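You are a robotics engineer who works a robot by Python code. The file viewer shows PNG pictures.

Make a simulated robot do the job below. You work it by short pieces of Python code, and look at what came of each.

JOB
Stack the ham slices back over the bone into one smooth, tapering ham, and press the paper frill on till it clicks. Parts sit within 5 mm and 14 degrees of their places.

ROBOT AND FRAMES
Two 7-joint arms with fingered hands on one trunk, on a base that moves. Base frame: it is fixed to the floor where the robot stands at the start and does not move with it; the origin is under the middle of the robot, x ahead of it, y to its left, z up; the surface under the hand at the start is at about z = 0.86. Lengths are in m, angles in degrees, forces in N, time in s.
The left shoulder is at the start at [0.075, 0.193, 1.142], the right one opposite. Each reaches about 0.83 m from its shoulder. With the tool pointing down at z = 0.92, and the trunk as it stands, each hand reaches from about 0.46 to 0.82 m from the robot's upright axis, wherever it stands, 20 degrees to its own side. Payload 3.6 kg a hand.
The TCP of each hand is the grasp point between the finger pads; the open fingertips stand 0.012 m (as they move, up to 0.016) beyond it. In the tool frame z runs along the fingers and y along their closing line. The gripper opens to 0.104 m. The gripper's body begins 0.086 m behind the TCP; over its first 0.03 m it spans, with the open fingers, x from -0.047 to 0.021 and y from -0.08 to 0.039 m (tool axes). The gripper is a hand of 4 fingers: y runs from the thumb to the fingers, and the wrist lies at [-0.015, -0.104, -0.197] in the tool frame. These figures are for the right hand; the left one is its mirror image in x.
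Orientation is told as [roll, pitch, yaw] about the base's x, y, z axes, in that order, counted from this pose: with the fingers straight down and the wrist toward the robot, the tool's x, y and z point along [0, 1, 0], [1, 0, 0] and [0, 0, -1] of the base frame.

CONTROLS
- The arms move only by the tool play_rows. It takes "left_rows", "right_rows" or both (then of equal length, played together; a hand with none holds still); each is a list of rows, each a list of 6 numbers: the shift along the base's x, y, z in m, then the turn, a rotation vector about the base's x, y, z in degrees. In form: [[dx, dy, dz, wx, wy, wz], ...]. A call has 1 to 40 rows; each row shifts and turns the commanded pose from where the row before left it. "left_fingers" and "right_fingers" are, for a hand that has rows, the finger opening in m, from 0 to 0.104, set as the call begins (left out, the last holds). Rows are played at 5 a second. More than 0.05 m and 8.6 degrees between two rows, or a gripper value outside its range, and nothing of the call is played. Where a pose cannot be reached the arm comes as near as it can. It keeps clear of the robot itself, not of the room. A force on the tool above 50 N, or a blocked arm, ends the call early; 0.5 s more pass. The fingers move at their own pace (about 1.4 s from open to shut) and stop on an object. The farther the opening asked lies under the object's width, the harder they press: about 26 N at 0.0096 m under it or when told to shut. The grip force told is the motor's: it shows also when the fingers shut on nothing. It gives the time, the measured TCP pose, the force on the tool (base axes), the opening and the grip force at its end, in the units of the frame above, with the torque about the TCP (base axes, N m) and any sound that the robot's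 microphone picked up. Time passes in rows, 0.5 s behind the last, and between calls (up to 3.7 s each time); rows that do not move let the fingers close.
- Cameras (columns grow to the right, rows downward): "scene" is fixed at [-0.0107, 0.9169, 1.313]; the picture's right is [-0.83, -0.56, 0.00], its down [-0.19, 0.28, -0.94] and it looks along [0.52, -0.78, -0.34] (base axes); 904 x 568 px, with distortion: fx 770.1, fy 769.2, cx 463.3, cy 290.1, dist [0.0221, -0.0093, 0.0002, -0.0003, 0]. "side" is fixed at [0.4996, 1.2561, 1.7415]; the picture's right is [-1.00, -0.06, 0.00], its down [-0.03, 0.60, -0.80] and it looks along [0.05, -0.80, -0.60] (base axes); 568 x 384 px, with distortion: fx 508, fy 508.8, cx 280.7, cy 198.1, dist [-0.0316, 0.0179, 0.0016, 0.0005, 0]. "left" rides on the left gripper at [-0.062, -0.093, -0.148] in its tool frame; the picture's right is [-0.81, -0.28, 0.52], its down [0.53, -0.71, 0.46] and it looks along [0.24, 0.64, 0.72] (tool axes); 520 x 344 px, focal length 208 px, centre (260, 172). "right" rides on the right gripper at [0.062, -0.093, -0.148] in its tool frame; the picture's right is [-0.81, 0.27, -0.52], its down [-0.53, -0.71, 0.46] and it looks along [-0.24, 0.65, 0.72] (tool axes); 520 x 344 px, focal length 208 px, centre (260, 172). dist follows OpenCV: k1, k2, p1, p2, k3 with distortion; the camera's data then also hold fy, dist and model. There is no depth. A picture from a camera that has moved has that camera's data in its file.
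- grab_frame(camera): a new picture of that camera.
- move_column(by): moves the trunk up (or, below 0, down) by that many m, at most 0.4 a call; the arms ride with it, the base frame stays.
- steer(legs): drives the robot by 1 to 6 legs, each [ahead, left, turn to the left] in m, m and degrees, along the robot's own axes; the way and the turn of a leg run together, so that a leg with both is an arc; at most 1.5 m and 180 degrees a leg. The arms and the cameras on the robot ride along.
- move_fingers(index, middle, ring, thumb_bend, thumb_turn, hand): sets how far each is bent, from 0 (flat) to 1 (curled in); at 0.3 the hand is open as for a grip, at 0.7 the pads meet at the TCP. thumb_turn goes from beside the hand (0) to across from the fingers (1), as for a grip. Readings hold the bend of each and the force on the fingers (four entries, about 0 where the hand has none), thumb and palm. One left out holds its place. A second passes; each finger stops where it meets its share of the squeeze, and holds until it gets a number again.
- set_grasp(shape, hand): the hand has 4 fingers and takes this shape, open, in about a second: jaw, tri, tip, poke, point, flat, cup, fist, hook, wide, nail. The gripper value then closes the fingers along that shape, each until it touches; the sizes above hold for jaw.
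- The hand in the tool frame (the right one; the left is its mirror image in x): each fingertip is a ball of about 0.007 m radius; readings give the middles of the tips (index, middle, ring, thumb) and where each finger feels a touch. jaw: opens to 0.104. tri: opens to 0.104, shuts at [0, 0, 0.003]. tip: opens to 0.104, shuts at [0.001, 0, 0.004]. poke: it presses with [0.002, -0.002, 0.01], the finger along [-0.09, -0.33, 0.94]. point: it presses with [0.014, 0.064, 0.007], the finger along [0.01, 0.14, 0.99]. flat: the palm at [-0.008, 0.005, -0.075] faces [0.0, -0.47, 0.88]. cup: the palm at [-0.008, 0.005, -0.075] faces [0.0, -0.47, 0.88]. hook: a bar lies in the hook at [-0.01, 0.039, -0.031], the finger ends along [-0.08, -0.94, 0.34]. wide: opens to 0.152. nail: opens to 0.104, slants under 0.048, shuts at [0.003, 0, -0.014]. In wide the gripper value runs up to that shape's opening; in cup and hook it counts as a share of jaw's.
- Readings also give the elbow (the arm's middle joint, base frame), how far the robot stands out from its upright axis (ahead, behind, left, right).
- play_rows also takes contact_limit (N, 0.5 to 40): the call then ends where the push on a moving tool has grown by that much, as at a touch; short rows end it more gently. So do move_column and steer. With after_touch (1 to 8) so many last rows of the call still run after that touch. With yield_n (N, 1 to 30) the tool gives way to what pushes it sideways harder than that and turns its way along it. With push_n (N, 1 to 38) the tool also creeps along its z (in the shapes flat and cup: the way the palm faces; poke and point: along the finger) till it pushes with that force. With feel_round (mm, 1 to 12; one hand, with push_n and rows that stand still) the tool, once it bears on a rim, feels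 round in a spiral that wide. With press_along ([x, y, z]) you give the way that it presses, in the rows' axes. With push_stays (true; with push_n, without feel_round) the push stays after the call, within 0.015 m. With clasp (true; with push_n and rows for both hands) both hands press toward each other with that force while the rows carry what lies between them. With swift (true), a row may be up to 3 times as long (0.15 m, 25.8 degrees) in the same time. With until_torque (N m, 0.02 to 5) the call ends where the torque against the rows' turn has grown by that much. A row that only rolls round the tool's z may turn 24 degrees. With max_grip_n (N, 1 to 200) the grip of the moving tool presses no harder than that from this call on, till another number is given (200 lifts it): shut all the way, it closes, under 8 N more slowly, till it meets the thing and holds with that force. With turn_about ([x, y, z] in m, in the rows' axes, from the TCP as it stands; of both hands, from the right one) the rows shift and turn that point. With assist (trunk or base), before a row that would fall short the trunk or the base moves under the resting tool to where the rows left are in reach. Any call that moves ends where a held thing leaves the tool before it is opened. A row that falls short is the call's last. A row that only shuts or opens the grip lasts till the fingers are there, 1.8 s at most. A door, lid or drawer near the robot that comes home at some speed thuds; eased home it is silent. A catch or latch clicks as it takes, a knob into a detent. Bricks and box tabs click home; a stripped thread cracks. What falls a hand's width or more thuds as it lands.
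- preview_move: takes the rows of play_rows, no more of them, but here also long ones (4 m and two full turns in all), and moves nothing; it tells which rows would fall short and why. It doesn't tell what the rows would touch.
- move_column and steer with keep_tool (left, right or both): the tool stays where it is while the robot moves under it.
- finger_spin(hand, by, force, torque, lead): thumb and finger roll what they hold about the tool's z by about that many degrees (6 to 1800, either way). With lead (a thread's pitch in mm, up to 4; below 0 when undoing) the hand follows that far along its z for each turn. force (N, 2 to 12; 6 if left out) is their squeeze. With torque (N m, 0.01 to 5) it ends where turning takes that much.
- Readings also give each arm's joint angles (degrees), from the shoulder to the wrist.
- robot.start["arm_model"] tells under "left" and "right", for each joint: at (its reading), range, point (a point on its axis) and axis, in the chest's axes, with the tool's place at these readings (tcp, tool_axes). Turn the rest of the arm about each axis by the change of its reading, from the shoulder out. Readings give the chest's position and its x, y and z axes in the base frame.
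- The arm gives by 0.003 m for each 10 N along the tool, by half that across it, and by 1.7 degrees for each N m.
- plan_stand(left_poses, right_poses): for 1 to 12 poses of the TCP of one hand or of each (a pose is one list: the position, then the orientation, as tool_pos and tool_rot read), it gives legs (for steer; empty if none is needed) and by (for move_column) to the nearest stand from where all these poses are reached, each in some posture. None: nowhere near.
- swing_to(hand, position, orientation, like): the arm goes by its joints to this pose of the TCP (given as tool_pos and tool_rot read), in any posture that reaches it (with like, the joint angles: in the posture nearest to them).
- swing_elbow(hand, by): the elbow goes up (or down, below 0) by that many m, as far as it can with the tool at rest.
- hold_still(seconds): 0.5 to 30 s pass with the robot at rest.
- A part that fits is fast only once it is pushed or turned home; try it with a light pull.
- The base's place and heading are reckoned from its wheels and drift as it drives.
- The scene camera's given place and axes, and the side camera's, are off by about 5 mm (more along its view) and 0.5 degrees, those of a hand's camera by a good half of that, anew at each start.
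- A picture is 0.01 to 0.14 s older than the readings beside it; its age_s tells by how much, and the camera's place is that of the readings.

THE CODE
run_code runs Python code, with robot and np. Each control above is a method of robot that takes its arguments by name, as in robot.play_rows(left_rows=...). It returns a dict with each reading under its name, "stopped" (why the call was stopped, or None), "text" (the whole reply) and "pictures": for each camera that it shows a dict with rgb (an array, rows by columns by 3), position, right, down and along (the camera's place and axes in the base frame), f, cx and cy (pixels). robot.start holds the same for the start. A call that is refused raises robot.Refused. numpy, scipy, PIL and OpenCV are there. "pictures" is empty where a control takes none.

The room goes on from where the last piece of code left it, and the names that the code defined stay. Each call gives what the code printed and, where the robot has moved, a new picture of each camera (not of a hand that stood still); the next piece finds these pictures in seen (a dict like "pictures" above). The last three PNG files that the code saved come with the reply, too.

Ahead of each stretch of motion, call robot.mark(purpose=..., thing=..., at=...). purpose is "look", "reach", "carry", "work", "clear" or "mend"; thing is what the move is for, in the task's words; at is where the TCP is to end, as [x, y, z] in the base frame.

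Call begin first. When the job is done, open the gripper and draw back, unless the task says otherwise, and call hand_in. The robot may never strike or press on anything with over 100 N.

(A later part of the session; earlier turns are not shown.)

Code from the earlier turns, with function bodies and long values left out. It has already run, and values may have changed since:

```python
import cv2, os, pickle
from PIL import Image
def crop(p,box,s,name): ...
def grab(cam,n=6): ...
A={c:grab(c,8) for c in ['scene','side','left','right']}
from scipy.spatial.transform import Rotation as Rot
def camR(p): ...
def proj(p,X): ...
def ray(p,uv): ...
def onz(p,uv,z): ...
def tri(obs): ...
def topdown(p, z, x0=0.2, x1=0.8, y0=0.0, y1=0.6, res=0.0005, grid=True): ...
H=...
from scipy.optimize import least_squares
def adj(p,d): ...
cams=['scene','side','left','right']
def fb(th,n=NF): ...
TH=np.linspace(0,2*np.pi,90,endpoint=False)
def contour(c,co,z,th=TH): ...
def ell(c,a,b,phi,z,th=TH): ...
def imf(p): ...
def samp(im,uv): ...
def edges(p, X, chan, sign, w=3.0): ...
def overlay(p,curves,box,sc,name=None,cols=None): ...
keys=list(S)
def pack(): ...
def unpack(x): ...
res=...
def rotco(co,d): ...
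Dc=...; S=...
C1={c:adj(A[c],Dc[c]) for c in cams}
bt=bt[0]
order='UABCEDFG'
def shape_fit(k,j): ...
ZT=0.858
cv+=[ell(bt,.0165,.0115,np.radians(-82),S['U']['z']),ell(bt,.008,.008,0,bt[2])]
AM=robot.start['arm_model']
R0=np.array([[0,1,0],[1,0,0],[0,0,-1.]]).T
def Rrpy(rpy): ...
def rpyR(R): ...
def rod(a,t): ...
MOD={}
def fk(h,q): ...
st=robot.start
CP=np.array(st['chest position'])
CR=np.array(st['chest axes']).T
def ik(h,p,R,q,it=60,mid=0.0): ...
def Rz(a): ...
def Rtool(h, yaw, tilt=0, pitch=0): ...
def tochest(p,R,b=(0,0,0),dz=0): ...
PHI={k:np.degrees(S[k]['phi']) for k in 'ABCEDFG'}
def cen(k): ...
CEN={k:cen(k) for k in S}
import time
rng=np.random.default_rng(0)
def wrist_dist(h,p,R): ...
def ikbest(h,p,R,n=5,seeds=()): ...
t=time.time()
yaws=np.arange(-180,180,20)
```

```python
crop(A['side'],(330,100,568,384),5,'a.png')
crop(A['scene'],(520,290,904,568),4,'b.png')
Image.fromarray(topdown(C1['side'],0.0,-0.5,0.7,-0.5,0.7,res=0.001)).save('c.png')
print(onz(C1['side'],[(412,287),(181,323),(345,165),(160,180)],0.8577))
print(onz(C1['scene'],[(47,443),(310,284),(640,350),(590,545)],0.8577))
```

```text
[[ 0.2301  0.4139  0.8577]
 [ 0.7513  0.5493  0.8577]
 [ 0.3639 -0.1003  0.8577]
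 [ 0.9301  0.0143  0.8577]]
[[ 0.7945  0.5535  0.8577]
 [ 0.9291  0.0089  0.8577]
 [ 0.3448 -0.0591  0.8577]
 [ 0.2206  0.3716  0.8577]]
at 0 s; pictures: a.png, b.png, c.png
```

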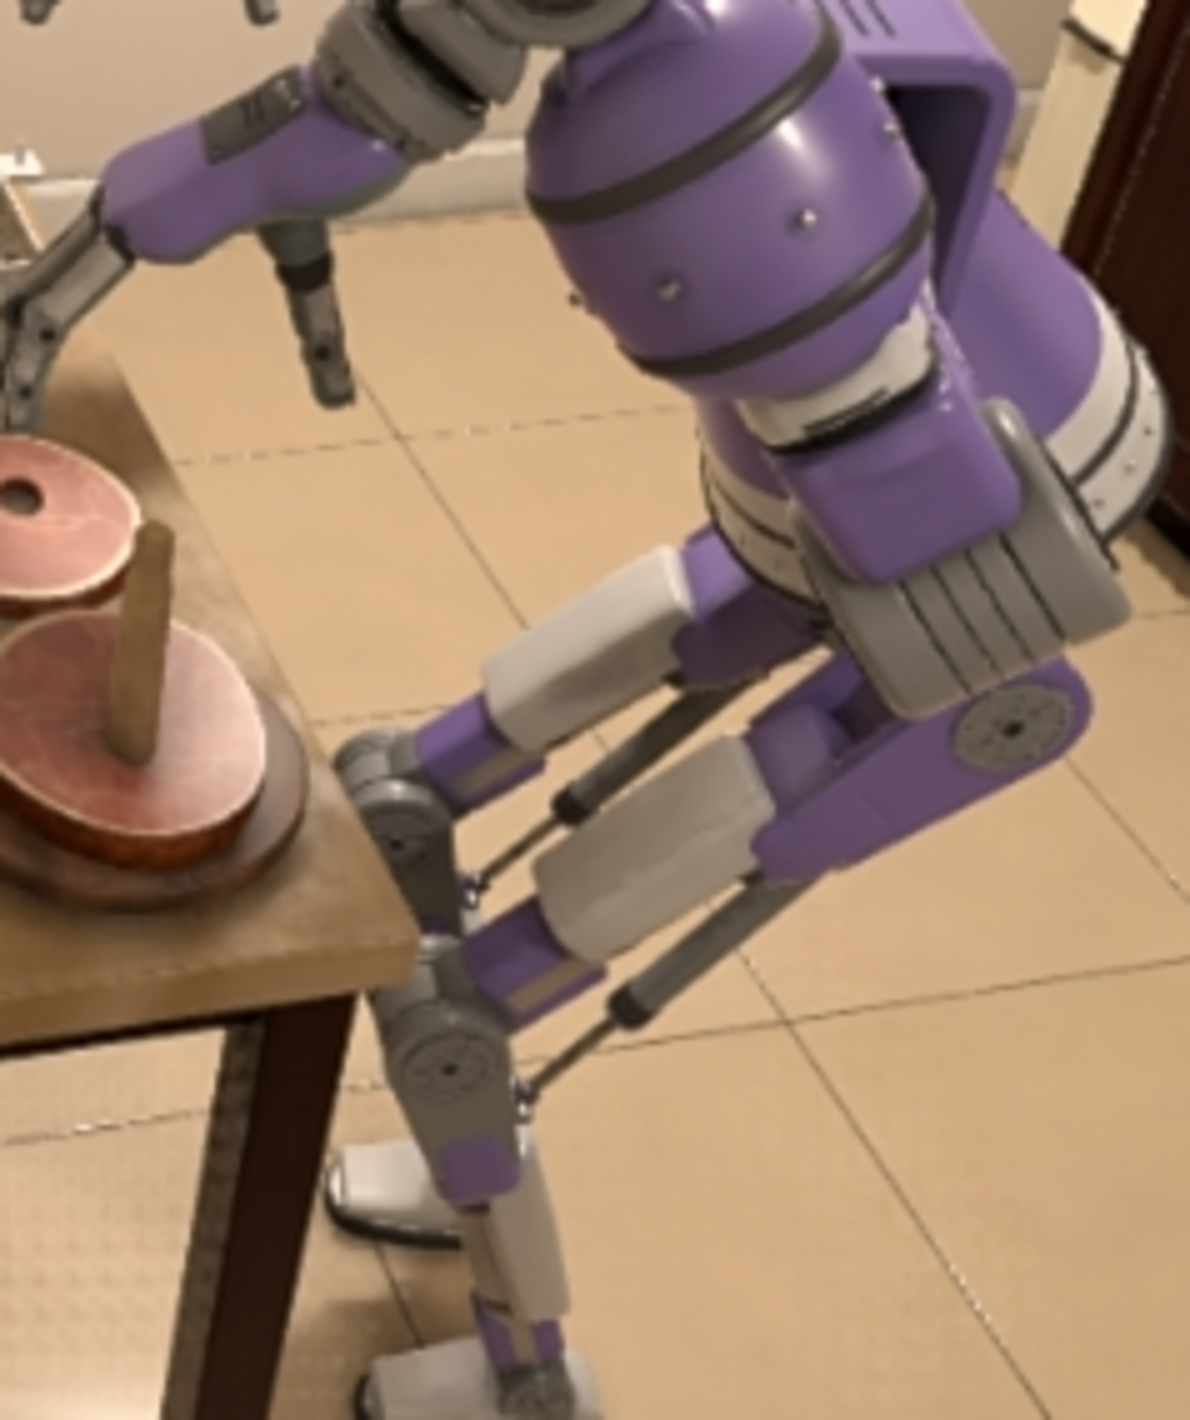

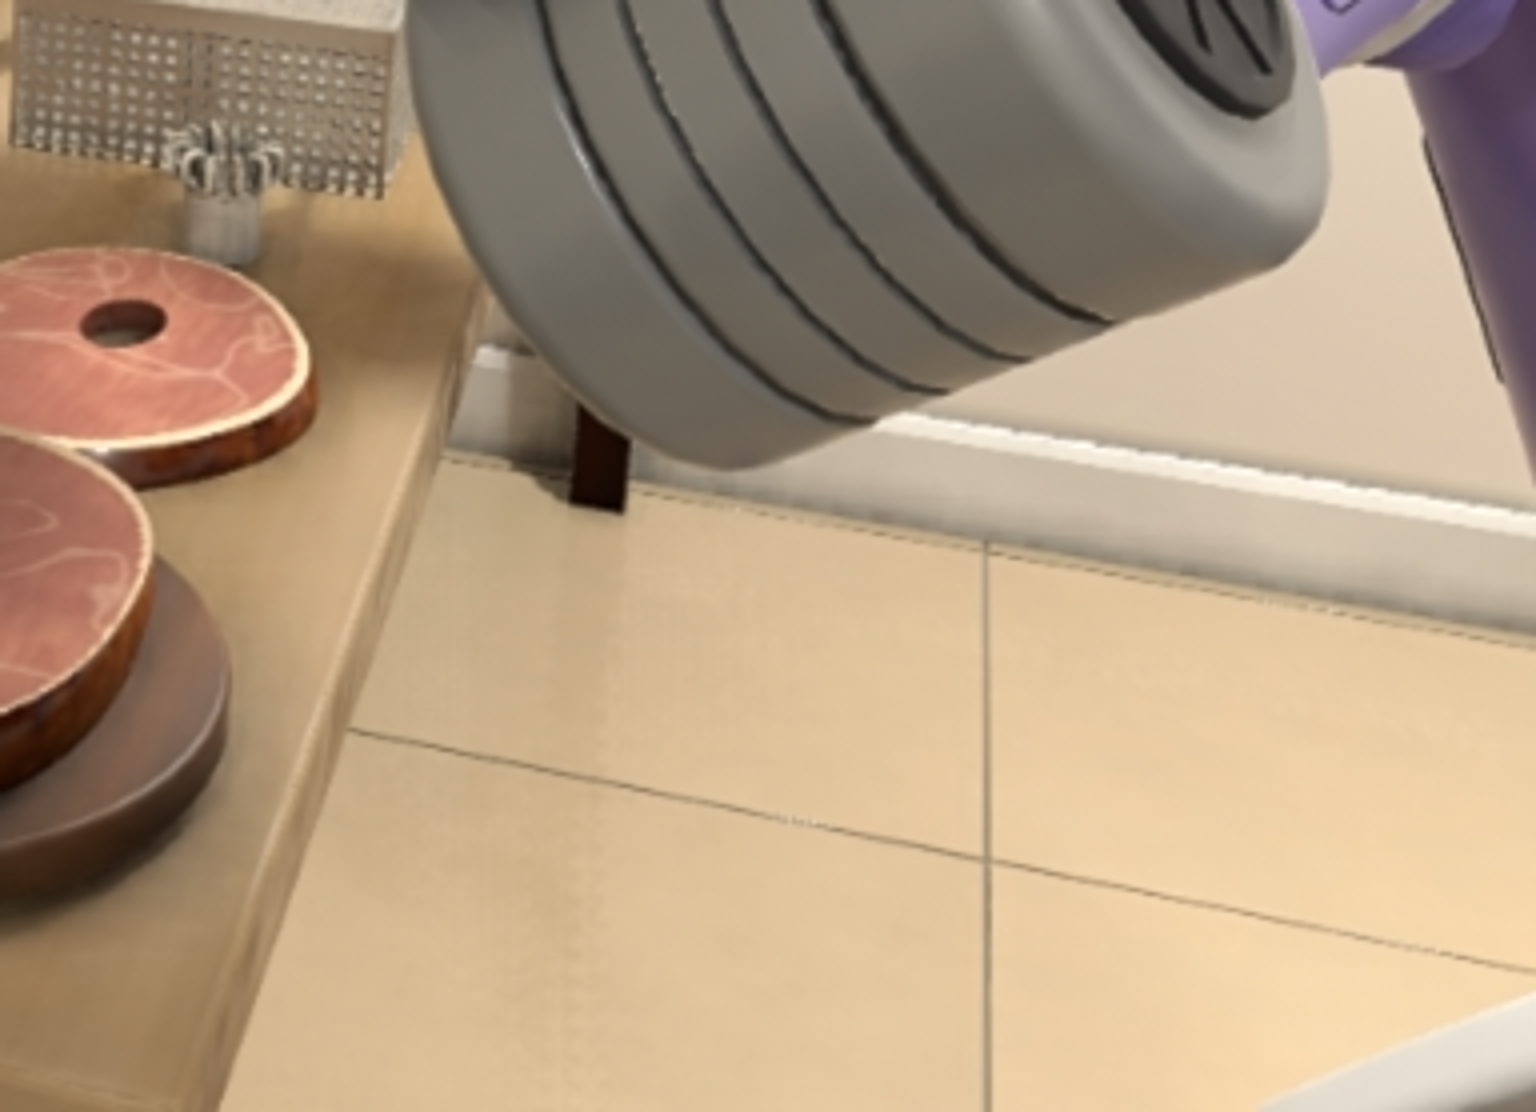

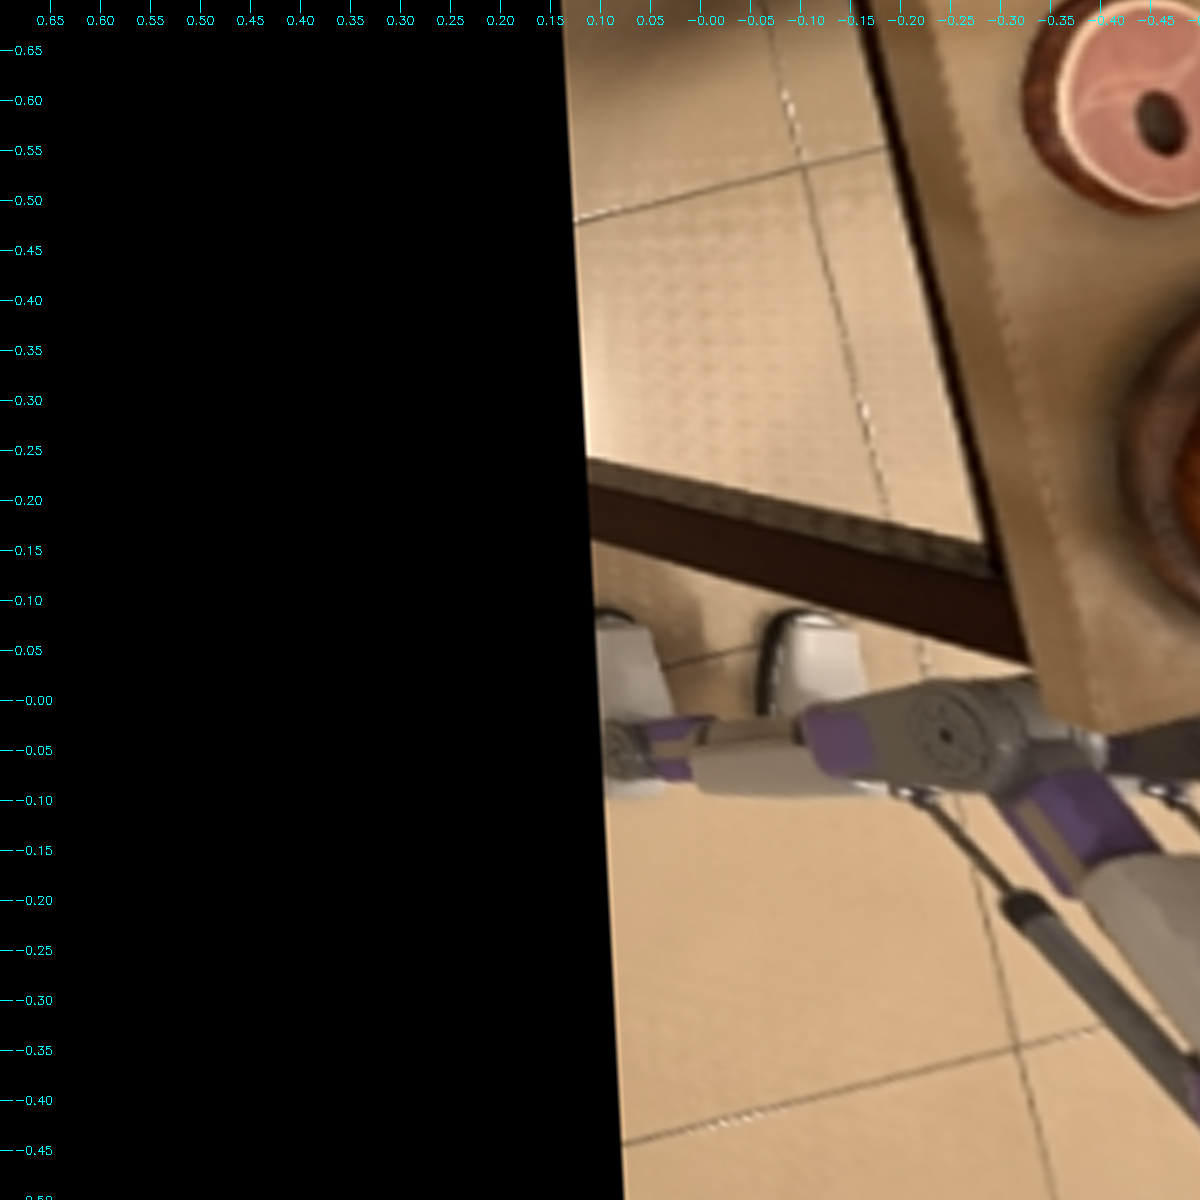

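```python
def ikm(h,p,R,seeds):
    if wrist_dist(h,p,R)>0.615: return None,-1
    best=(None,-1)
    for q in seeds:
        q,e,mg=ik(h,p,R,q,25)
        if e<1e-3:
            q,e,mg=ik(h,p,R,q,12,mid=0.3); q,e,mg=ik(h,p,R,q,5)
            if e<1e-3 and mg>best[1]: best=(q,mg)
            if mg>12: break
    return best
qs=[MOD['right']['q0'],np.radians([100,40,-60,90,-60,80,-30]),np.radians([60,70,-60,90,-90,80,0]),np.radians([120,40,-60,90,-60,80,100]),np.radians([120,40,-60,90,-60,80,-140])]
TL=18
tasks=[('Ulo',[*CEN['U'],.905],13,TL),('Uhi',[*CEN['U'],1.05],13,TL),('C',[*CEN['C'],.862],20.5,TL),('A',[*CEN['A'],.86],98.5,TL),('B',[*CEN['B'],.86],185.5,TL),('E',[*CEN['E'],.866],-81,0),('D',[*CEN['D'],.868],60,0),('F',[*CEN['F'],.868],6.5,0),('G',[*CEN['G'],.875],30,0)]
t=time.time(); out=[]
for hd in [0,15,30,45]:
  for bx in [-0.05,0,0.05,0.1,0.15]:
    for by in [0.0,0.05,0.1,0.15,0.2,0.25]:
        b=(bx,by,hd)
        if max(wrist_dist('right',*tochest(P,Rtool('right',y,tl),b)) for n,P,y,tl in tasks)>0.615: continue
        r=[]
        for n,P,y,tl in tasks:
            q,mg=ikm('right',*tochest(P,Rtool('right',y,tl),b),qs); r.append(mg)
        print(b,'edge %.2f'%((0.33-bx)*.97-by*.24),np.round(r).astype(int),round(max(wrist_dist('right',*tochest(P,Rtool('right',y,tl),b)) for n,P,y,tl in tasks),3))
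print([n[0] for n in tasks],time.time()-t)
```

```text
(0.05, 0.2, 0) edge 0.22 [ 6  8 -1 30 23 16 23 23 12] 0.609
(0.05, 0.25, 0) edge 0.21 [-1  0 15 37 22 17 23 22 12] 0.585
(0.1, 0.15, 0) edge 0.19 [10 12 -1 31 30 17 16 30 23] 0.596
(0.1, 0.2, 0) edge 0.18 [ 0  3 14 39 28 17 26 38 30] 0.567
(0.1, 0.25, 0) edge 0.16 [-1 -1 24 44 26 16 34 40 28] 0.541
(0.15, 0.1, 0) edge 0.15 [ 1  8 -1 28 22 17  8 29 19] 0.592
(0.15, 0.15, 0) edge 0.14 [ 6  9  9 31 30 17 17 38 28] 0.558
(0.15, 0.2, 0) edge 0.13 [-1 -1 20 33 24 17 26 38 37] 0.527
(0.15, 0.25, 0) edge 0.11 [-1 -1 29 36 18 16 32 38 40] 0.499
(0, 0.2, 15) edge 0.27 [ 2  4 19 37 17 15 22 21 11] 0.598
(0, 0.25, 15) edge 0.26 [-1 -1 28 36 15 15 21 19 10] 0.584
(0.05, 0.1, 15) edge 0.25 [15 17 -1 41 21 15 27 40 27] 0.613
(0.05, 0.15, 15) edge 0.24 [ 5  7 22 42 21 15 34 43 29] 0.583
(0.05, 0.2, 15) edge 0.22 [-1 -1 34 43 19 14 34 41 28] 0.556
(0.05, 0.25, 15) edge 0.21 [-1 -1 44 44 17 13 32 37 26] 0.535
(0.1, 0.05, 15) edge 0.21 [13 18 -1 31 25 15 18 39 28] 0.61
(0.1, 0.1, 15) edge 0.20 [12 14 18 32 25 16 27 39 39] 0.576
(0.1, 0.15, 15) edge 0.19 [ 2  4 30 33 24 15 37 38 42] 0.544
(0.1, 0.2, 15) edge 0.18 [-1 -1 39 35 21 14 36 38 40] 0.514
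(0.1, 0.25, 15) edge 0.16 [-1 -1 39 39 16 12 28 39 36] 0.488
(0.15, 0.05, 15) edge 0.16 [ 5 11 10 22 29 17 17 36 33] 0.577
(0.15, 0.1, 15) edge 0.15 [ 9 13 23 23 27 17 26 34 38] 0.541
(0.15, 0.15, 15) edge 0.14 [ 0  2 33 24 19 16 34 33 37] 0.506
(0.15, 0.2, 15) edge 0.13 [-1 -1 33 27 12 14 28 33 36] 0.475
(0.15, 0.25, 15) edge 0.11 [-1 -1 32 31  7 12 19 34 37] 0.446
(-0.05, 0.15, 30) edge 0.33 [ 5  8 -1 28 15 14 18 -1  5] 0.614
(-0.05, 0.2, 30) edge 0.32 [-1  0 20 27 12 14 18 12  6] 0.596
(-0.05, 0.25, 30) edge 0.31 [-1 -1 24 26 10 14 15  9  3] 0.593
(0, 0.1, 30) edge 0.30 [ 8 11 23 35 19 13 30 40 25] 0.599
(0, 0.15, 30) edge 0.28 [-1  2 41 35 17 12 31 38 25] 0.571
(0, 0.2, 30) edge 0.27 [-1 -1 44 34 15 12 29 35 23] 0.547
(0, 0.25, 30) edge 0.26 [-1 -1 44 33 12 11 26 30 19] 0.543
(0.05, 0.05, 30) edge 0.26 [15 17 26 27 24 13 39 40 39] 0.592
(0.05, 0.1, 30) edge 0.25 [ 5  7 40 28 23 13 41 39 39] 0.56
(0.05, 0.15, 30) edge 0.24 [-1 -1 42 31 21 11 39 39 38] 0.53
(0.05, 0.2, 30) edge 0.22 [-1 -1 41 34 18 10 32 40 35] 0.504
(0.05, 0.25, 30) edge 0.21 [-1 -1 41 39 15  8 25 41 31] 0.494
(0.1, 0.0, 30) edge 0.22 [19 22 18 17 28 14 30 36 42] 0.594
(0.1, 0.05, 30) edge 0.21 [13 15 34 17 28 14 38 35 39] 0.557
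(0.1, 0.1, 30) edge 0.20 [ 3  5 37 19 23 13 35 34 38] 0.522
(0.1, 0.15, 30) edge 0.19 [-1 -1 34 23 16 11 32 34 37] 0.491
(0.1, 0.2, 30) edge 0.18 [-1 -1 33 27 10  8 23 35 38] 0.462
(0.1, 0.25, 30) edge 0.16 [-1 -1 33 34  6  5 16 37 40] 0.444
(0.15, 0.0, 30) edge 0.17 [11 17 25 12 32 16 28 33 37] 0.563
(0.15, 0.05, 30) edge 0.16 [14 16 35 12 24 15 34 32 35] 0.524
(0.15, 0.1, 30) edge 0.15 [ 3  5 31 14 15 14 31 31 33] 0.487
(0.15, 0.15, 30) edge 0.14 [-1 -1 29 14  8 11 24 30 33] 0.453
(0.15, 0.2, 30) edge 0.13 [-1 -1 27 20  2  8 16 31 32] 0.422
(0.15, 0.25, 30) edge 0.11 [-1 -1 27 28 -1  4  8 33 28] 0.395
(-0.05, 0.1, 45) edge 0.34 [ 2  5 29 34 15 11 25 31 18] 0.592
(-0.05, 0.15, 45) edge 0.33 [-1 -1 36 34 13 10 24 28 17] 0.569
(-0.05, 0.2, 45) edge 0.32 [-1 -1 37 33 11 10 21 24 13] 0.565
(-0.05, 0.25, 45) edge 0.31 [-1 -1 35 32 13 11 17 17  8] 0.565
(0, 0.0, 45) edge 0.32 [17 19 -1 33 21 12 33 43 32] 0.611
(0, 0.05, 45) edge 0.31 [ 7  9 41 33 20 10 36 42 34] 0.579
(0, 0.1, 45) edge 0.30 [-1  0 47 36 19  9 36 42 33] 0.55
(0, 0.15, 45) edge 0.28 [-1 -1 46 40 17  7 35 43 31] 0.524
(0, 0.2, 45) edge 0.27 [-1 -1 46 42 16  6 30 38 27] 0.516
(0, 0.25, 45) edge 0.26 [-1 -1 48 42 17  9 25 32 22] 0.516
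(0.05, 0.0, 45) edge 0.27 [15 17 44 23 25 11 40 37 42] 0.575
(0.05, 0.05, 45) edge 0.26 [ 4  6 41 24 25  9 37 36 40] 0.541
(0.05, 0.1, 45) edge 0.25 [-1 -1 38 28 20  7 35 37 40] 0.51
(0.05, 0.15, 45) edge 0.24 [-1 -1 37 33 15  5 28 38 41] 0.482
(0.05, 0.2, 45) edge 0.22 [-1 -1 37 40 11  3 20 41 38] 0.466
(0.05, 0.25, 45) edge 0.21 [-1 -1 39 47  9 11 15 44 33] 0.467
(0.1, 0.0, 45) edge 0.22 [14 16 37 13 28 12 36 33 36] 0.541
(0.1, 0.05, 45) edge 0.21 [ 4  6 34 15 19 10 33 32 35] 0.505
(0.1, 0.1, 45) edge 0.20 [-1 -1 31 20 12  7 28 33 35] 0.472
(0.1, 0.15, 45) edge 0.19 [-1 -1 30 26  6  3 19 34 36] 0.442
(0.1, 0.2, 45) edge 0.18 [-1 -1 30 35  1  1 12 36 33] 0.417
(0.1, 0.25, 45) edge 0.16 [-1 -1 31 34 -1 10  6 39 31] 0.417
(0.15, 0.0, 45) edge 0.17 [15 17 32  6 22 13 32 30 33] 0.51
(0.15, 0.05, 45) edge 0.16 [ 5  7 29  8 12 11 29 30 31] 0.472
(0.15, 0.1, 45) edge 0.15 [-1 -1 27 13  5  7 22 29 31] 0.436
(0.15, 0.15, 45) edge 0.14 [-1 -1 25 19 -1  3 13 30 26] 0.403
(0.15, 0.2, 45) edge 0.13 [-1 -1 25 23 -1  0  4 28 22] 0.374
(0.15, 0.25, 45) edge 0.11 [-1 -1 24 22 -1 -1 -1 28 19] 0.369
['Ulo', 'Uhi', 'C', 'A', 'B', 'E', 'D', 'F', 'G'] 33.76234579086304
at 0 s; pictures: none, as the robot has not moved
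```

```python
def pose(r,h='right'): return np.array(r[h+'_tool_pos'],float),Rrpy(r[h+'_tool_rot'])
def rows_of(P0_,poses):
    rows=[]; p,R=P0_
    for p2,R2 in poses:
        rows.append([float(v) for v in np.r_[np.array(p2)-p,np.degrees(Rot.from_matrix(R2@R.T).as_rotvec())]]); p,R=np.array(p2),R2
    return rows
def hyp(b,P,R):
    Rb=Rz(b[2]); return Rb.T@(np.array(P)-[b[0],b[1],0]),Rb.T@R
def seq(k,yp,tl,ypl=13,zlo=.905):
    ym=(yp+ypl)/2
    return [([*CEN[k],1.06],Rtool('right',ym,tl)),([*CEN[k],.95],Rtool('right',yp,tl)),([*CEN[k],.862],Rtool('right',yp,tl)),([*CEN[k],.95],Rtool('right',yp,tl)),
            ([*(CEN[k]+CEN['U'])/2,1.05],Rtool('right',ym,tl)),([*CEN['U'],1.05],Rtool('right',ypl,tl)),([*CEN['U'],zlo],Rtool('right',ypl,tl)),([*CEN['U'],1.06],Rtool('right',ypl,tl))]
for b in [(0.07,0.02,33),(0.09,0.0,30)]:
    print('=====',b)
    for sq in [seq('A',98.5,18)+seq('B',185.5,18),seq('C',20.5,18)+seq('E',-81,10,zlo=.95),seq('D',113,0,zlo=.96)+seq('F',10,0,16.5,zlo=.98),seq('G',-10,0,151,zlo=1.0)]:
        try:
            r=robot.preview_move(right_rows=rows_of(pose(st),[hyp(b,*x) for x in sq])); print(r['text'])
        except robot.Refused as e: print('refused',e)
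print(r.keys())
```

```text
===== (0.07, 0.02, 33)
right hand would fall short: row 2, 3, 4, 5, 10, 11, 12, 13 (row 2: joint 7 at its end (1 is at the shoulder); short by 0.056 m and 22.0 degrees; another posture of the arm reaches the last pose; with assist the robot looks for a place from which the rows are in reach)
right fingertips at the last pose, as now bent (base frame): [[0.468, 0.072, 1.06], [0.464, 0.057, 1.053], [0.458, 0.041, 1.052], [0.356, 0.107, 1.058]]
every row is in reach
right fingertips at the last pose, as now bent (base frame): [[0.468, 0.072, 1.059], [0.463, 0.056, 1.055], [0.457, 0.04, 1.056], [0.356, 0.106, 1.058]]
right hand would fall short: row 2, 3, 4, 5 (row 2: joint 7 at its end (1 is at the shoulder); short by 0.063 m and 29.0 degrees; another posture of the arm reaches the last pose; with assist the robot looks for a place from which the rows are in reach)
right fingertips at the last pose, as now bent (base frame): [[0.469, 0.075, 1.058], [0.465, 0.059, 1.057], [0.46, 0.042, 1.061], [0.355, 0.103, 1.058]]
right hand would fall short: row 1, 2, 6, 7, 8 (row 1: joint 7 at its end (1 is at the shoulder); short by 0.057 m and 5.0 degrees; another posture of the arm reaches the last pose; with assist the robot looks for a place from which the rows are in reach)
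right fingertips at the last pose, as now bent (base frame): [[0.379, 0.134, 1.058], [0.393, 0.143, 1.057], [0.408, 0.151, 1.061], [0.439, 0.034, 1.058]]
===== (0.09, 0.0, 30)
right hand would fall short: row 2, 3, 4, 5, 10, 11, 12, 13 (row 2: joint 7 at its end (1 is at the shoulder); short by 0.05 m and 20.0 degrees; another posture of the arm reaches the last pose; with assist the robot looks for a place from which the rows are in reach)
right fingertips at the last pose, as now bent (base frame): [[0.456, 0.124, 1.06], [0.452, 0.109, 1.053], [0.447, 0.092, 1.052], [0.342, 0.152, 1.058]]
every row is in reach
right fingertips at the last pose, as now bent (base frame): [[0.456, 0.124, 1.059], [0.452, 0.108, 1.055], [0.447, 0.091, 1.056], [0.342, 0.152, 1.058]]
right hand would fall short: row 2, 3, 4, 5 (row 2: joint 7 at its end (1 is at the shoulder); short by 0.063 m and 29.0 degrees; another posture of the arm reaches the last pose; with assist the robot looks for a place from which the rows are in reach)
right fingertips at the last pose, as now bent (base frame): [[0.456, 0.127, 1.058], [0.453, 0.11, 1.057], [0.449, 0.093, 1.061], [0.341, 0.148, 1.058]]
right hand would fall short: row 1, 2, 6, 7, 8 (row 1: joint 7 at its end (1 is at the shoulder); short by 0.049 m and 5.0 degrees; another posture of the arm reaches the last pose; with assist the robot looks for a place from which the rows are in reach)
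right fingertips at the last pose, as now bent (base frame): [[0.364, 0.181, 1.058], [0.378, 0.191, 1.057], [0.392, 0.199, 1.061], [0.429, 0.084, 1.058]]
dict_keys(['stopped', 'text', 'right hand would fall short', 'right fingertips at the last pose, as now bent (base frame)', 'pictures'])
at 0 s; pictures: scene, side
```

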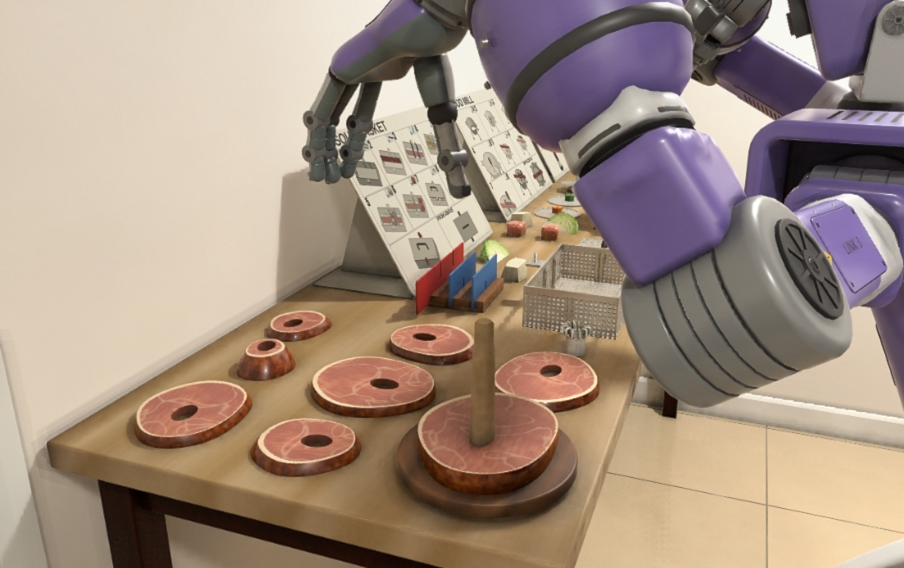

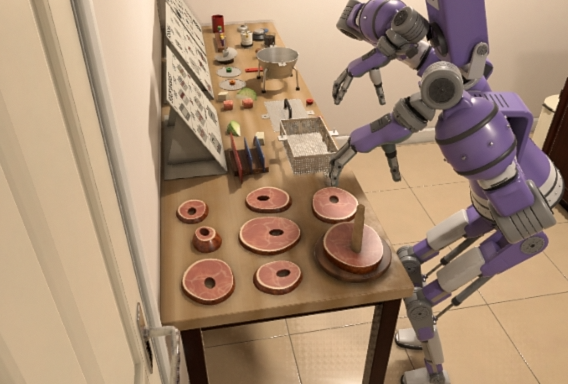

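```python
from scipy.spatial.transform import Slerp
def interp(poses,dp=0.03,da=7):
    out=[]
    for (p1,R1),(p2,R2) in zip(poses[:-1],poses[1:]):
        p1=np.array(p1);p2=np.array(p2); w=Rot.from_matrix(R2@R1.T).as_rotvec()
        n=max(1,int(np.ceil(max(np.linalg.norm(p2-p1)/dp,np.degrees(np.linalg.norm(w))/da))))
        for i in range(1,n+1): out.append((p1+(p2-p1)*i/n,Rot.from_rotvec(w*i/n).as_matrix()@R1,i==n))
    return out
def simpath(h,q,poses,b,verbose=True):
    worst=99
    for p,R,key in interp(poses):
        pc,Rc=tochest(p,R,b); q,e,mg=ik(h,pc,Rc,q,3,mid=0.15); q,e,mg=ik(h,pc,Rc,q,15)
        if e>2e-3: mg=-e*1000
        worst=min(worst,mg)
        if key:
            el=Rz(b[2])@(CP+CR@fk(h,q)[3][3])+[b[0],b[1],0]
            if verbose: print(np.round(p,2),np.round(rpyR(R)),np.round(np.degrees(q)),'worst %.0f'%worst,'elbow',np.round(el,2))
            worst=99
    return q
b=(0.07,0.02,33)
for name,sq in [('A',seq('A',98.5,18)),('B',seq('B',185.5,18)),('C',seq('C',20.5,18)),('E',seq('E',-81,10,zlo=.95)),('D',seq('D',113,0,zlo=.96)),('F',seq('F',10,0,16.5,zlo=.98)),('G',seq('G',-10,0,151,zlo=1.0))]:
    print(name)
    if name=='A':
        q,e,mg=ik('right',*tochest(*sq[0],b),np.radians([120,30,-60,100,90,-100,60]),60); last=sq[0]
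    q=simpath('right',q,[last]+sq,b); last=sq[-1]
```

```text
A
[0.58 0.25 1.06] [18.  0. 56.] [109.  43. -55. 102.  80. -78.  38.] worst 37 elbow [ 0.55 -0.13  1.11]
[0.58 0.25 0.95] [18.  0. 98.] [100.  34. -57.  78. 100. -80. -22.] worst 35 elbow [ 0.54 -0.09  1.06]
[0.58 0.25 0.86] [18.  0. 98.] [ 92.  34. -60.  74.  98. -73. -29.] worst 37 elbow [ 0.53 -0.09  1.03]
[0.58 0.25 0.95] [18.  0. 98.] [101.  35. -58.  78. 101. -80. -22.] worst 35 elbow [ 0.54 -0.09  1.07]
[0.47 0.28 1.05] [18.  0. 56.] [113.  38. -64. 117.  73. -78.  61.] worst 27 elbow [ 0.55 -0.1   1.12]
[0.37 0.32 1.05] [18.  0. 13.] [ 134.   11.  -82.  123.   68. -105.  134.] worst 10 elbow [0.51 0.04 1.22]
[0.37 0.32 0.9 ] [18.  0. 13.] [ 123.    8. -104.  125.   49.  -96.  145.] worst 14 elbow [0.51 0.05 1.15]
[0.37 0.32 1.06] [18.  0. 13.] [142.  11. -87. 123.  73. -98. 136.] worst 16 elbow [0.5  0.03 1.26]
B
[0.41 0.11 1.06] [18.  0. 99.] [119.  66. -66. 131. 120. -69.   6.] worst 4 elbow [ 0.51 -0.25  1.15]
[0.41 0.11 0.95] [  18.    0. -174.] [ 112.   35.  -81.  108.  125. -103.  -67.] worst 12 elbow [ 0.55 -0.09  1.11]
[0.41 0.11 0.86] [  18.   -0. -174.] [107.  35. -91. 105. 116. -95. -75.] worst 15 elbow [ 0.54 -0.09  1.08]
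[0.41 0.11 0.95] [  18.   -0. -174.] [117.  36. -88. 108. 128. -99. -70.] worst 16 elbow [ 0.55 -0.09  1.13]
[0.39 0.22 1.05] [18.  0. 99.] [127.  47. -80. 122. 111. -61.  15.] worst 19 elbow [ 0.55 -0.15  1.18]
[0.37 0.32 1.05] [18.  0. 13.] [141.  11. -88. 123.  72. -98. 137.] worst 11 elbow [0.5  0.03 1.25]
[0.37 0.32 0.9 ] [18.  0. 13.] [ 126.    8. -105.  125.   50.  -94.  147.] worst 18 elbow [0.51 0.06 1.16]
[0.37 0.32 1.06] [18.  0. 13.] [142.  11. -87. 123.  74. -98. 136.] worst 17 elbow [0.5  0.03 1.26]
C
[0.71 0.42 1.06] [18.  0. 17.] [129.   4. -85.  37.  71. -64.  58.] worst 20 elbow [0.49 0.07 1.19]
[0.71 0.42 0.95] [18.  0. 20.] [118.   7. -86.  43.  66. -55.  60.] worst 28 elbow [0.51 0.06 1.13]
[0.71 0.42 0.86] [18.  0. 20.] [110.   4. -87.  36.  62. -46.  60.] worst 27 elbow [0.49 0.07 1.09]
[0.71 0.42 0.95] [18.  0. 20.] [117.   7. -84.  43.  64. -55.  60.] worst 29 elbow [0.51 0.06 1.13]
[0.54 0.37 1.05] [18.  0. 17.] [127.  21. -82.  97.  60. -85.  99.] worst 30 elbow [ 0.53 -0.01  1.18]
[0.37 0.32 1.05] [18.  0. 13.] [ 138.   11.  -86.  123.   71. -100.  136.] worst 15 elbow [0.5  0.03 1.24]
[0.37 0.32 0.9 ] [18.  0. 13.] [ 125.    8. -105.  125.   49.  -95.  146.] worst 17 elbow [0.51 0.06 1.16]
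[0.37 0.32 1.06] [18.  0. 13.] [142.  11. -87. 123.  74. -98. 136.] worst 17 elbow [0.5  0.03 1.26]
E
[0.6  0.1  1.06] [ 10.   0. -34.] [ 152.   47. -105.  121.   80. -108.  137.] worst 7 elbow [ 0.52 -0.17  1.26]
[0.6  0.1  0.95] [ 10.   0. -81.] [ 160.   16. -147.  101.  115.  -84.  172.] worst -11 elbow [ 0.48 -0.02  1.32]
[0.6  0.1  0.86] [ 10.   0. -81.] [ 147.   15. -147.   94.  109.  -80.  172.] worst -32 elbow [ 0.51 -0.    1.26]
[0.6  0.1  0.95] [ 10.   0. -81.] [ 160.   16. -147.  101.  115.  -84.  172.] worst -27 elbow [ 0.48 -0.02  1.32]
[0.48 0.21 1.05] [ 10.   0. -34.] [ 160.   17. -110.  116.   99. -100.  159.] worst 0 elbow [ 0.48 -0.03  1.33]
[0.37 0.32 1.05] [10.  0. 13.] [150.   7. -94. 117.  82. -93. 133.] worst 12 elbow [0.47 0.04 1.3 ]
[0.37 0.32 0.95] [10.  0. 13.] [ 138.    4. -103.  121.   68.  -92.  141.] worst 22 elbow [0.49 0.07 1.23]
[0.37 0.32 1.06] [10.  0. 13.] [148.   7. -91. 117.  81. -97. 131.] worst 18 elbow [0.48 0.04 1.29]
D
[0.55 0.4  1.06] [ 0.  0. 63.] [133.  15. -87.  79.  79. -68.  37.] worst 22 elbow [0.52 0.02 1.21]
[0.55 0.4  0.95] [  0.   0. 113.] [114.  12. -76.  60. 100. -67. -37.] worst 35 elbow [0.52 0.04 1.12]
[0.55 0.4  0.86] [  0.   0. 113.] [105.  11. -78.  57.  97. -61. -42.] worst 34 elbow [0.51 0.04 1.07]
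[0.55 0.4  0.95] [  0.   0. 113.] [113.  12. -74.  60.  98. -68. -37.] worst 35 elbow [0.52 0.04 1.11]
[0.46 0.36 1.05] [ 0.  0. 63.] [129.  20. -81. 103.  71. -78.  56.] worst 37 elbow [ 0.53 -0.    1.19]
[0.37 0.32 1.05] [ 0.  0. 13.] [ 146.    2.  -91.  109.   84. -103.  124.] worst 12 elbow [0.46 0.07 1.28]
[0.37 0.32 0.96] [ 0.  0. 13.] [ 141.   -1. -103.  113.   77.  -95.  133.] worst 15 elbow [0.47 0.09 1.25]
[0.37 0.32 1.06] [ 0.  0. 13.] [151.   2. -94. 109.  88. -99. 123.] worst 16 elbow [0.45 0.06 1.3 ]
F
[0.8  0.17 1.06] [ 0.  0. 13.] [134.  39. -92.  68.  70. -76.  50.] worst 17 elbow [ 0.55 -0.11  1.2 ]
[0.8  0.17 0.95] [ 0.  0. 10.] [123.  41. -93.  73.  61. -69.  61.] worst 39 elbow [ 0.55 -0.12  1.15]
[0.8  0.17 0.86] [ 0.  0. 10.] [113.  40. -94.  70.  54. -61.  65.] worst 49 elbow [ 0.55 -0.11  1.11]
[0.8  0.17 0.95] [ 0.  0. 10.] [121.  41. -90.  73.  59. -70.  60.] worst 45 elbow [ 0.55 -0.12  1.14]
[0.58 0.24 1.05] [ 0.  0. 13.] [134.  33. -87. 107.  67. -98.  89.] worst 17 elbow [ 0.54 -0.08  1.21]
[0.37 0.32 1.05] [ 0.  0. 16.] [ 148.    3.  -92.  111.   84. -100.  121.] worst 15 elbow [0.46 0.06 1.28]
[0.37 0.32 0.98] [ 0.  0. 16.] [ 143.    1. -101.  114.   78.  -95.  128.] worst 17 elbow [0.47 0.08 1.26]
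[0.37 0.32 1.06] [ 0.  0. 16.] [150.   3. -93. 110.  87. -98. 121.] worst 17 elbow [0.46 0.06 1.3 ]
G
[0.74 0.28 1.06] [ 0.  0. 70.] [128.  26. -79.  49.  95. -69. -15.] worst 20 elbow [ 0.54 -0.04  1.18]
[0.74 0.28 0.95] [  0.   0. -10.] [122.  16. -93.  57.  56. -85.  86.] worst 30 elbow [0.53 0.02 1.15]
[0.74 0.28 0.86] [  0.   0. -10.] [114.  15. -95.  54.  52. -78.  90.] worst 32 elbow [0.52 0.02 1.11]
[0.74 0.28 0.95] [  0.   0. -10.] [122.  17. -92.  57.  55. -86.  85.] worst 29 elbow [0.53 0.02 1.15]
[0.55 0.3  1.05] [ 0.  0. 71.] [126.  35. -79. 100.  80. -71.  29.] worst 30 elbow [ 0.55 -0.09  1.18]
[0.37 0.32 1.05] [  0.   0. 151.] [118.  16. -68.  93. 113. -82. -38.] worst 33 elbow [0.53 0.02 1.14]
[0.37 0.32 1.  ] [  0.   0. 151.] [113.  17. -71.  96. 109. -79. -40.] worst 35 elbow [0.53 0.01 1.12]
[0.37 0.32 1.06] [  0.   0. 151.] [119.  16. -68.  92. 114. -83. -38.] worst 32 elbow [0.53 0.02 1.15]
at 0 s; pictures: none, as the robot has not moved
```

```python
b=(0.075,-0.02,45)
for name,sq in [('A',seq('A',98.5,18)),('B',seq('B',185.5,18)),('C',seq('C',20.5,18)),('E',seq('E',99,0,193,zlo=.95)[:-1]+[([*CEN['U'],1.06],Rtool('right',193,0))]),('D',seq('D',113,0,zlo=.96)),('G',seq('G',-10,0,151,zlo=1.0)),('E2',seq('E',-45,10,49,zlo=.95))]:
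    print(name)
    if name=='A':
        q,e,mg=ik('right',*tochest(*sq[0],b),np.radians([130,30,-75,100,90,-100,60]),60); last=sq[0]; qA=q.copy()
    q=simpath('right',q,[last]+sq,b); last=sq[-1]
def toworld(pc,b): return (Rz(b[2])@(CP+(CR@np.atleast_2d(pc).T).T).T).T+[b[0],b[1],0]
qA,e,mg=ik('right',*tochest([*CEN['A'],1.0],Rtool('right',98.5,18),b),qA,60); print(np.degrees(qA))
for t in np.linspace(0,1,11):
    p,R,ax,pt=fk('right',MOD['right']['q0']*(1-t)+qA*t); print(np.round(toworld(p,b)[0],2),np.round(toworld(pt[5],b)[0],2),np.round(toworld(pt[3],b)[0],2))
print(tri([(C1['scene'],np.array((523.5,282.))),(C1['right'],np.array((254.,192.5)))]))
```

```text
A
[0.58 0.25 1.06] [18.  0. 56.] [117.  58. -67. 107.  83. -71.  45.] worst 37 elbow [ 0.57 -0.15  1.14]
[0.58 0.25 0.95] [18.  0. 98.] [103.  50. -65.  85. 107. -71. -19.] worst 39 elbow [ 0.57 -0.11  1.09]
[0.58 0.25 0.86] [18.  0. 98.] [ 94.  49. -67.  82. 105. -64. -26.] worst 46 elbow [ 0.56 -0.11  1.05]
[0.58 0.25 0.95] [18.  0. 98.] [102.  50. -64.  85. 106. -72. -18.] worst 43 elbow [ 0.57 -0.11  1.09]
[0.47 0.28 1.05] [18.  0. 56.] [117.  49. -68. 121.  73. -76.  67.] worst 23 elbow [ 0.58 -0.1   1.14]
[0.37 0.32 1.05] [18.  0. 13.] [ 136.   18.  -85.  124.   70. -106.  139.] worst 9 elbow [0.52 0.06 1.23]
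[0.37 0.32 0.9 ] [18.  0. 13.] [ 125.   15. -105.  125.   51.  -98.  150.] worst 12 elbow [0.52 0.07 1.16]
[0.37 0.32 1.06] [18.  0. 13.] [ 143.   18.  -90.  123.   75. -100.  140.] worst 15 elbow [0.51 0.05 1.26]
B
[0.41 0.11 1.06] [18.  0. 99.] [123.  78. -70. 135. 119. -67.  11.] worst 1 elbow [ 0.54 -0.25  1.16]
[0.41 0.11 0.95] [  18.    0. -174.] [ 110.   45.  -79.  112.  126. -100.  -63.] worst 11 elbow [ 0.57 -0.08  1.1 ]
[0.41 0.11 0.86] [  18.   -0. -174.] [103.  45. -87. 109. 116. -92. -71.] worst 18 elbow [ 0.57 -0.08  1.07]
[0.41 0.11 0.95] [  18.   -0. -174.] [114.  46. -84. 112. 127. -97. -65.] worst 18 elbow [ 0.58 -0.08  1.12]
[0.39 0.22 1.05] [18.  0. 99.] [126.  57. -77. 126. 107. -62.  22.] worst 18 elbow [ 0.57 -0.14  1.17]
[0.37 0.32 1.05] [18.  0. 13.] [ 140.   18.  -90.  124.   73. -102.  140.] worst 9 elbow [0.52 0.05 1.25]
[0.37 0.32 0.9 ] [18.  0. 13.] [ 126.   15. -106.  125.   51.  -97.  151.] worst 16 elbow [0.52 0.08 1.16]
[0.37 0.32 1.06] [18.  0. 13.] [ 143.   18.  -90.  123.   75. -100.  140.] worst 15 elbow [0.51 0.05 1.26]
C
[0.71 0.42 1.06] [18.  0. 17.] [129.  19. -88.  48.  69. -67.  67.] worst 18 elbow [0.53 0.06 1.19]
[0.71 0.42 0.95] [18.  0. 20.] [118.  22. -88.  52.  63. -57.  69.] worst 43 elbow [0.54 0.05 1.13]
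[0.71 0.42 0.86] [18.  0. 20.] [110.  20. -89.  48.  58. -49.  71.] worst 43 elbow [0.53 0.05 1.09]
[0.71 0.42 0.95] [18.  0. 20.] [117.  22. -86.  52.  61. -58.  68.] worst 44 elbow [0.54 0.05 1.13]
[0.54 0.37 1.05] [18.  0. 17.] [128.  31. -83. 100.  59. -89. 102.] worst 26 elbow [0.56 0.   1.18]
[0.37 0.32 1.05] [18.  0. 13.] [ 139.   18.  -88.  124.   72. -103.  140.] worst 12 elbow [0.52 0.05 1.24]
[0.37 0.32 0.9 ] [18.  0. 13.] [ 126.   15. -106.  125.   51.  -97.  151.] worst 15 elbow [0.52 0.08 1.16]
[0.37 0.32 1.06] [18.  0. 13.] [ 143.   18.  -90.  123.   75. -100.  140.] worst 15 elbow [0.51 0.05 1.26]
E
[0.6  0.1  1.06] [  0.   0. 146.] [121.  65. -70.  89. 127. -99. -67.] worst 9 elbow [ 0.57 -0.18  1.15]
[0.6  0.1  0.95] [ 0.  0. 99.] [108.  83. -76. 114. 105. -59. -27.] worst 22 elbow [ 0.53 -0.27  1.13]
[0.6  0.1  0.86] [ 0.  0. 99.] [ 99.  81. -82. 112. 101. -46. -32.] worst 30 elbow [ 0.53 -0.27  1.12]
[0.6  0.1  0.95] [ 0.  0. 99.] [107.  82. -75. 114. 105. -59. -27.] worst 30 elbow [ 0.53 -0.27  1.13]
[0.48 0.21 1.05] [  0.   0. 146.] [118.  51. -67. 102. 120. -85. -45.] worst 30 elbow [ 0.58 -0.11  1.14]
[0.37 0.32 1.05] [   0.    0. -167.] [ 123.   14.  -73.   75.  126. -102.  -77.] worst 13 elbow [0.52 0.08 1.16]
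[0.37 0.32 0.95] [   0.    0. -167.] [115.  16. -80.  79. 120. -93. -82.] worst 16 elbow [0.52 0.07 1.12]
[0.37 0.32 1.06] [   0.    0. -167.] [ 126.   14.  -76.   75.  129. -101.  -78.] worst 14 elbow [0.52 0.08 1.18]
D
[0.55 0.4  1.06] [ 0.  0. 63.] [132.  26. -86.  83.  76. -71.  41.] worst 18 elbow [0.55 0.02 1.2 ]
[0.55 0.4  0.95] [  0.   0. 113.] [114.  25. -76.  66.  98. -65. -31.] worst 41 elbow [0.55 0.03 1.11]
[0.55 0.4  0.86] [  0.   0. 113.] [105.  24. -77.  64.  95. -58. -36.] worst 47 elbow [0.54 0.03 1.07]
[0.55 0.4  0.95] [  0.   0. 113.] [113.  25. -75.  66.  97. -66. -31.] worst 48 elbow [0.55 0.03 1.11]
[0.46 0.36 1.05] [ 0.  0. 63.] [128.  29. -80. 106.  69. -82.  60.] worst 33 elbow [0.55 0.01 1.19]
[0.37 0.32 1.05] [ 0.  0. 13.] [ 146.    9.  -94.  109.   86. -105.  127.] worst 10 elbow [0.48 0.08 1.28]
[0.37 0.32 0.96] [ 0.  0. 13.] [ 142.    6. -106.  113.   79.  -96.  136.] worst 13 elbow [0.48 0.1  1.25]
[0.37 0.32 1.06] [ 0.  0. 13.] [ 152.    9.  -98.  108.   90. -101.  127.] worst 14 elbow [0.47 0.07 1.3 ]
G
[0.74 0.28 1.06] [ 0.  0. 70.] [129.  42. -83.  60.  94. -68.  -7.] worst 17 elbow [ 0.57 -0.06  1.18]
[0.74 0.28 0.95] [  0.   0. -10.] [122.  30. -93.  65.  55. -89.  90.] worst 26 elbow [0.56 0.01 1.15]
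[0.74 0.28 0.86] [  0.   0. -10.] [114.  29. -95.  62.  51. -82.  95.] worst 28 elbow [0.55 0.01 1.11]
[0.74 0.28 0.95] [  0.   0. -10.] [122.  30. -92.  65.  55. -89.  90.] worst 26 elbow [0.56 0.01 1.15]
[0.55 0.3  1.05] [ 0.  0. 71.] [128.  46. -80. 104.  78. -72.  35.] worst 27 elbow [ 0.58 -0.08  1.18]
[0.37 0.32 1.05] [  0.   0. 151.] [119.  26. -69.  96. 112. -80. -34.] worst 35 elbow [0.55 0.02 1.15]
[0.37 0.32 1.  ] [  0.   0. 151.] [114.  28. -72.  99. 108. -76. -36.] worst 37 elbow [0.55 0.01 1.12]
[0.37 0.32 1.06] [  0.   0. 151.] [120.  26. -68.  96. 113. -81. -34.] worst 34 elbow [0.55 0.02 1.15]
E2
[0.6  0.1  1.06] [10.  0.  2.] [ 129.   72.  -75.  133.   69. -104.  100.] worst 9 elbow [ 0.55 -0.22  1.17]
[0.6  0.1  0.95] [ 10.  -0. -45.] [ 132.   55. -104.  125.   71. -114.  159.] worst 1 elbow [ 0.57 -0.13  1.18]
[0.6  0.1  0.86] [ 10.   0. -45.] [ 123.   53. -111.  122.   61. -106.  164.] worst 4 elbow [ 0.58 -0.12  1.14]
[0.6  0.1  0.95] [ 10.   0. -45.] [ 135.   55. -107.  125.   72. -112.  159.] worst 3 elbow [ 0.57 -0.13  1.18]
[0.48 0.21 1.05] [10.  0.  2.] [ 150.   41.  -99.  131.   80. -101.  132.] worst 4 elbow [ 0.55 -0.07  1.26]
[0.37 0.32 1.05] [10.  0. 49.] [140.  28. -89. 124.  72. -82.  99.] worst 13 elbow [0.54 0.   1.24]
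[0.37 0.32 0.95] [10.  0. 49.] [127.  27. -97. 128.  54. -80. 105.] worst 16 elbow [0.55 0.02 1.18]
[0.37 0.32 1.06] [10.  0. 49.] [138.  28. -85. 124.  73. -85.  97.] worst 16 elbow [0.54 0.01 1.23]
[109.4038  49.8207 -65.7162  84.0656 109.1417 -75.4067 -15.6766]
[0.31 0.25 1.14] [0.24 0.17 1.34] [0.5  0.06 1.27]
[0.23 0.23 1.13] [0.28 0.18 1.35] [0.52 0.05 1.25]
[0.17 0.22 1.18] [0.32 0.2  1.34] [0.53 0.03 1.23]
[0.15 0.25 1.28] [0.36 0.21 1.34] [0.54 0.02 1.22]
[0.21 0.3  1.37] [0.41 0.22 1.33] [0.55 0.01 1.2 ]
[0.32 0.37 1.42] [0.46 0.23 1.31] [ 0.56 -0.01  1.18]
[0.46 0.43 1.38] [0.5  0.22 1.29] [ 0.57 -0.03  1.17]
[0.58 0.44 1.28] [0.55 0.22 1.27] [ 0.57 -0.05  1.15]
[0.63 0.41 1.15] [0.59 0.2  1.24] [ 0.58 -0.06  1.14]
[0.63 0.34 1.05] [0.63 0.19 1.21] [ 0.58 -0.08  1.12]
[0.58 0.25 1.  ] [0.67 0.16 1.18] [ 0.58 -0.1   1.11]
(array([ 0.5231, -0.0358,  0.9298]), [array([1.6, 1.1]), array([ 0.4, -1.3])])
at 0 s; pictures: none, as the robot has not moved
```

```python
def show(r,h='right',extra=()):
    ks=['stopped','time']+[h+'_'+k for k in ['tool_pos','tool_rot','contact_force','ft_torque','gripper_width','grasp_force','bend','finger forces','fingertips','joint angles','elbow']]+list(extra)
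    for k in ks:
        if k in r: print(k,':',r[k])
    for k in r:
        if k not in st and k not in ks: print('  *',k,':',r[k])
robot.mark(purpose='reach',thing='largest ham slice',at=[0.58,0.253,0.87])
r=robot.steer(legs=[[0.06,-0.052,45]])
print(r['text'])
r=robot.set_grasp(shape='wide',hand='right')
show(r)
```

```text
time: 2.6
left_tool_pos: [0.0173, 0.5539, 1.1912]
left_tool_rot: [0.0, 0.0, 45.8]
left_contact_force: [-0.8, -0.5, 0.5]
left_ft_torque: [-0.03, 0.01, 0.0]
left_gripper_width: 0.1038
left_grasp_force: 0.0
left_shape: jaw
left_bend: [0.3, 0.3, 0.3, 0.3, 0.97]
left_finger forces: [0.0, 0.0, 0.0, 0.1, 0.1, 0.0]
left_fingertips: [[-0.0059, 0.0576, 0.0034], [0.0114, 0.0593, 0.0042], [0.0283, 0.0595, 0.0001], [0.0, -0.0584, 0.0023]]
left_joint angles: [28.6, 90.0, 52.9, 104.8, 93.8, -103.9, 15.3]
left_elbow: [-0.2238, 0.3921, 1.1643]
right_tool_pos: [0.2995, 0.2473, 1.1451]
right_tool_rot: [0.1, 0.0, 45.7]
right_contact_force: [0.3, -0.1, -0.4]
right_ft_torque: [0.0, -0.01, 0.0]
right_gripper_width: 0.1037
right_grasp_force: 0.0
right_shape: jaw
right_bend: [0.3, 0.3, 0.3, 0.3, 0.97]
right_finger forces: [0.1, 0.0, 0.1, 0.1, 0.0, 0.1]
right_fingertips: [[0.0061, 0.0576, 0.0029], [-0.0109, 0.0586, 0.0041], [-0.0281, 0.059, -0.0003], [-0.0001, -0.0588, 0.0025]]
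right_joint angles: [142.4, 14.6, -65.3, 123.4, -90.9, 115.2, -74.5]
right_elbow: [0.4968, 0.0585, 1.2719]
trunk travel left (down, up): [-0.375, 0.161]
robot x, y, heading: [0.0696, -0.0226, 46.1]
stands out: [0.452, 0.266, 0.567, 0.317]
chest position: [0.1129, 0.0164, 1.1521]
chest axes: [[0.6045, 0.6191, -0.5013], [-0.7154, 0.6987, 0.0002], [0.3504, 0.3585, 0.8653]]
stopped : None
time : 3.5
right_tool_pos : [0.2993, 0.2474, 1.1451]
right_tool_rot : [0.1, -0.1, 45.7]
right_contact_force : [0.2, -0.4, 0.9]
right_ft_torque : [0.02, 0.02, 0.03]
right_gripper_width : 0.1473
right_grasp_force : 0.1
right_bend : [0.15, 0.18, 0.16, 0.0, 1.0]
right_finger forces : [0.0, 0.0, 0.0, 0.0, 0.0, 0.0]
right_fingertips : [[0.0061, 0.0824, -0.0127], [-0.0113, 0.0805, -0.0108], [-0.0284, 0.0802, -0.0144], [0.0001, -0.0828, -0.0134]]
right_joint angles : [142.4, 14.6, -65.2, 123.4, -90.9, 115.2, -74.5]
right_elbow : [0.4968, 0.0585, 1.2719]
at 4 s; pictures: scene, right, left, side
```

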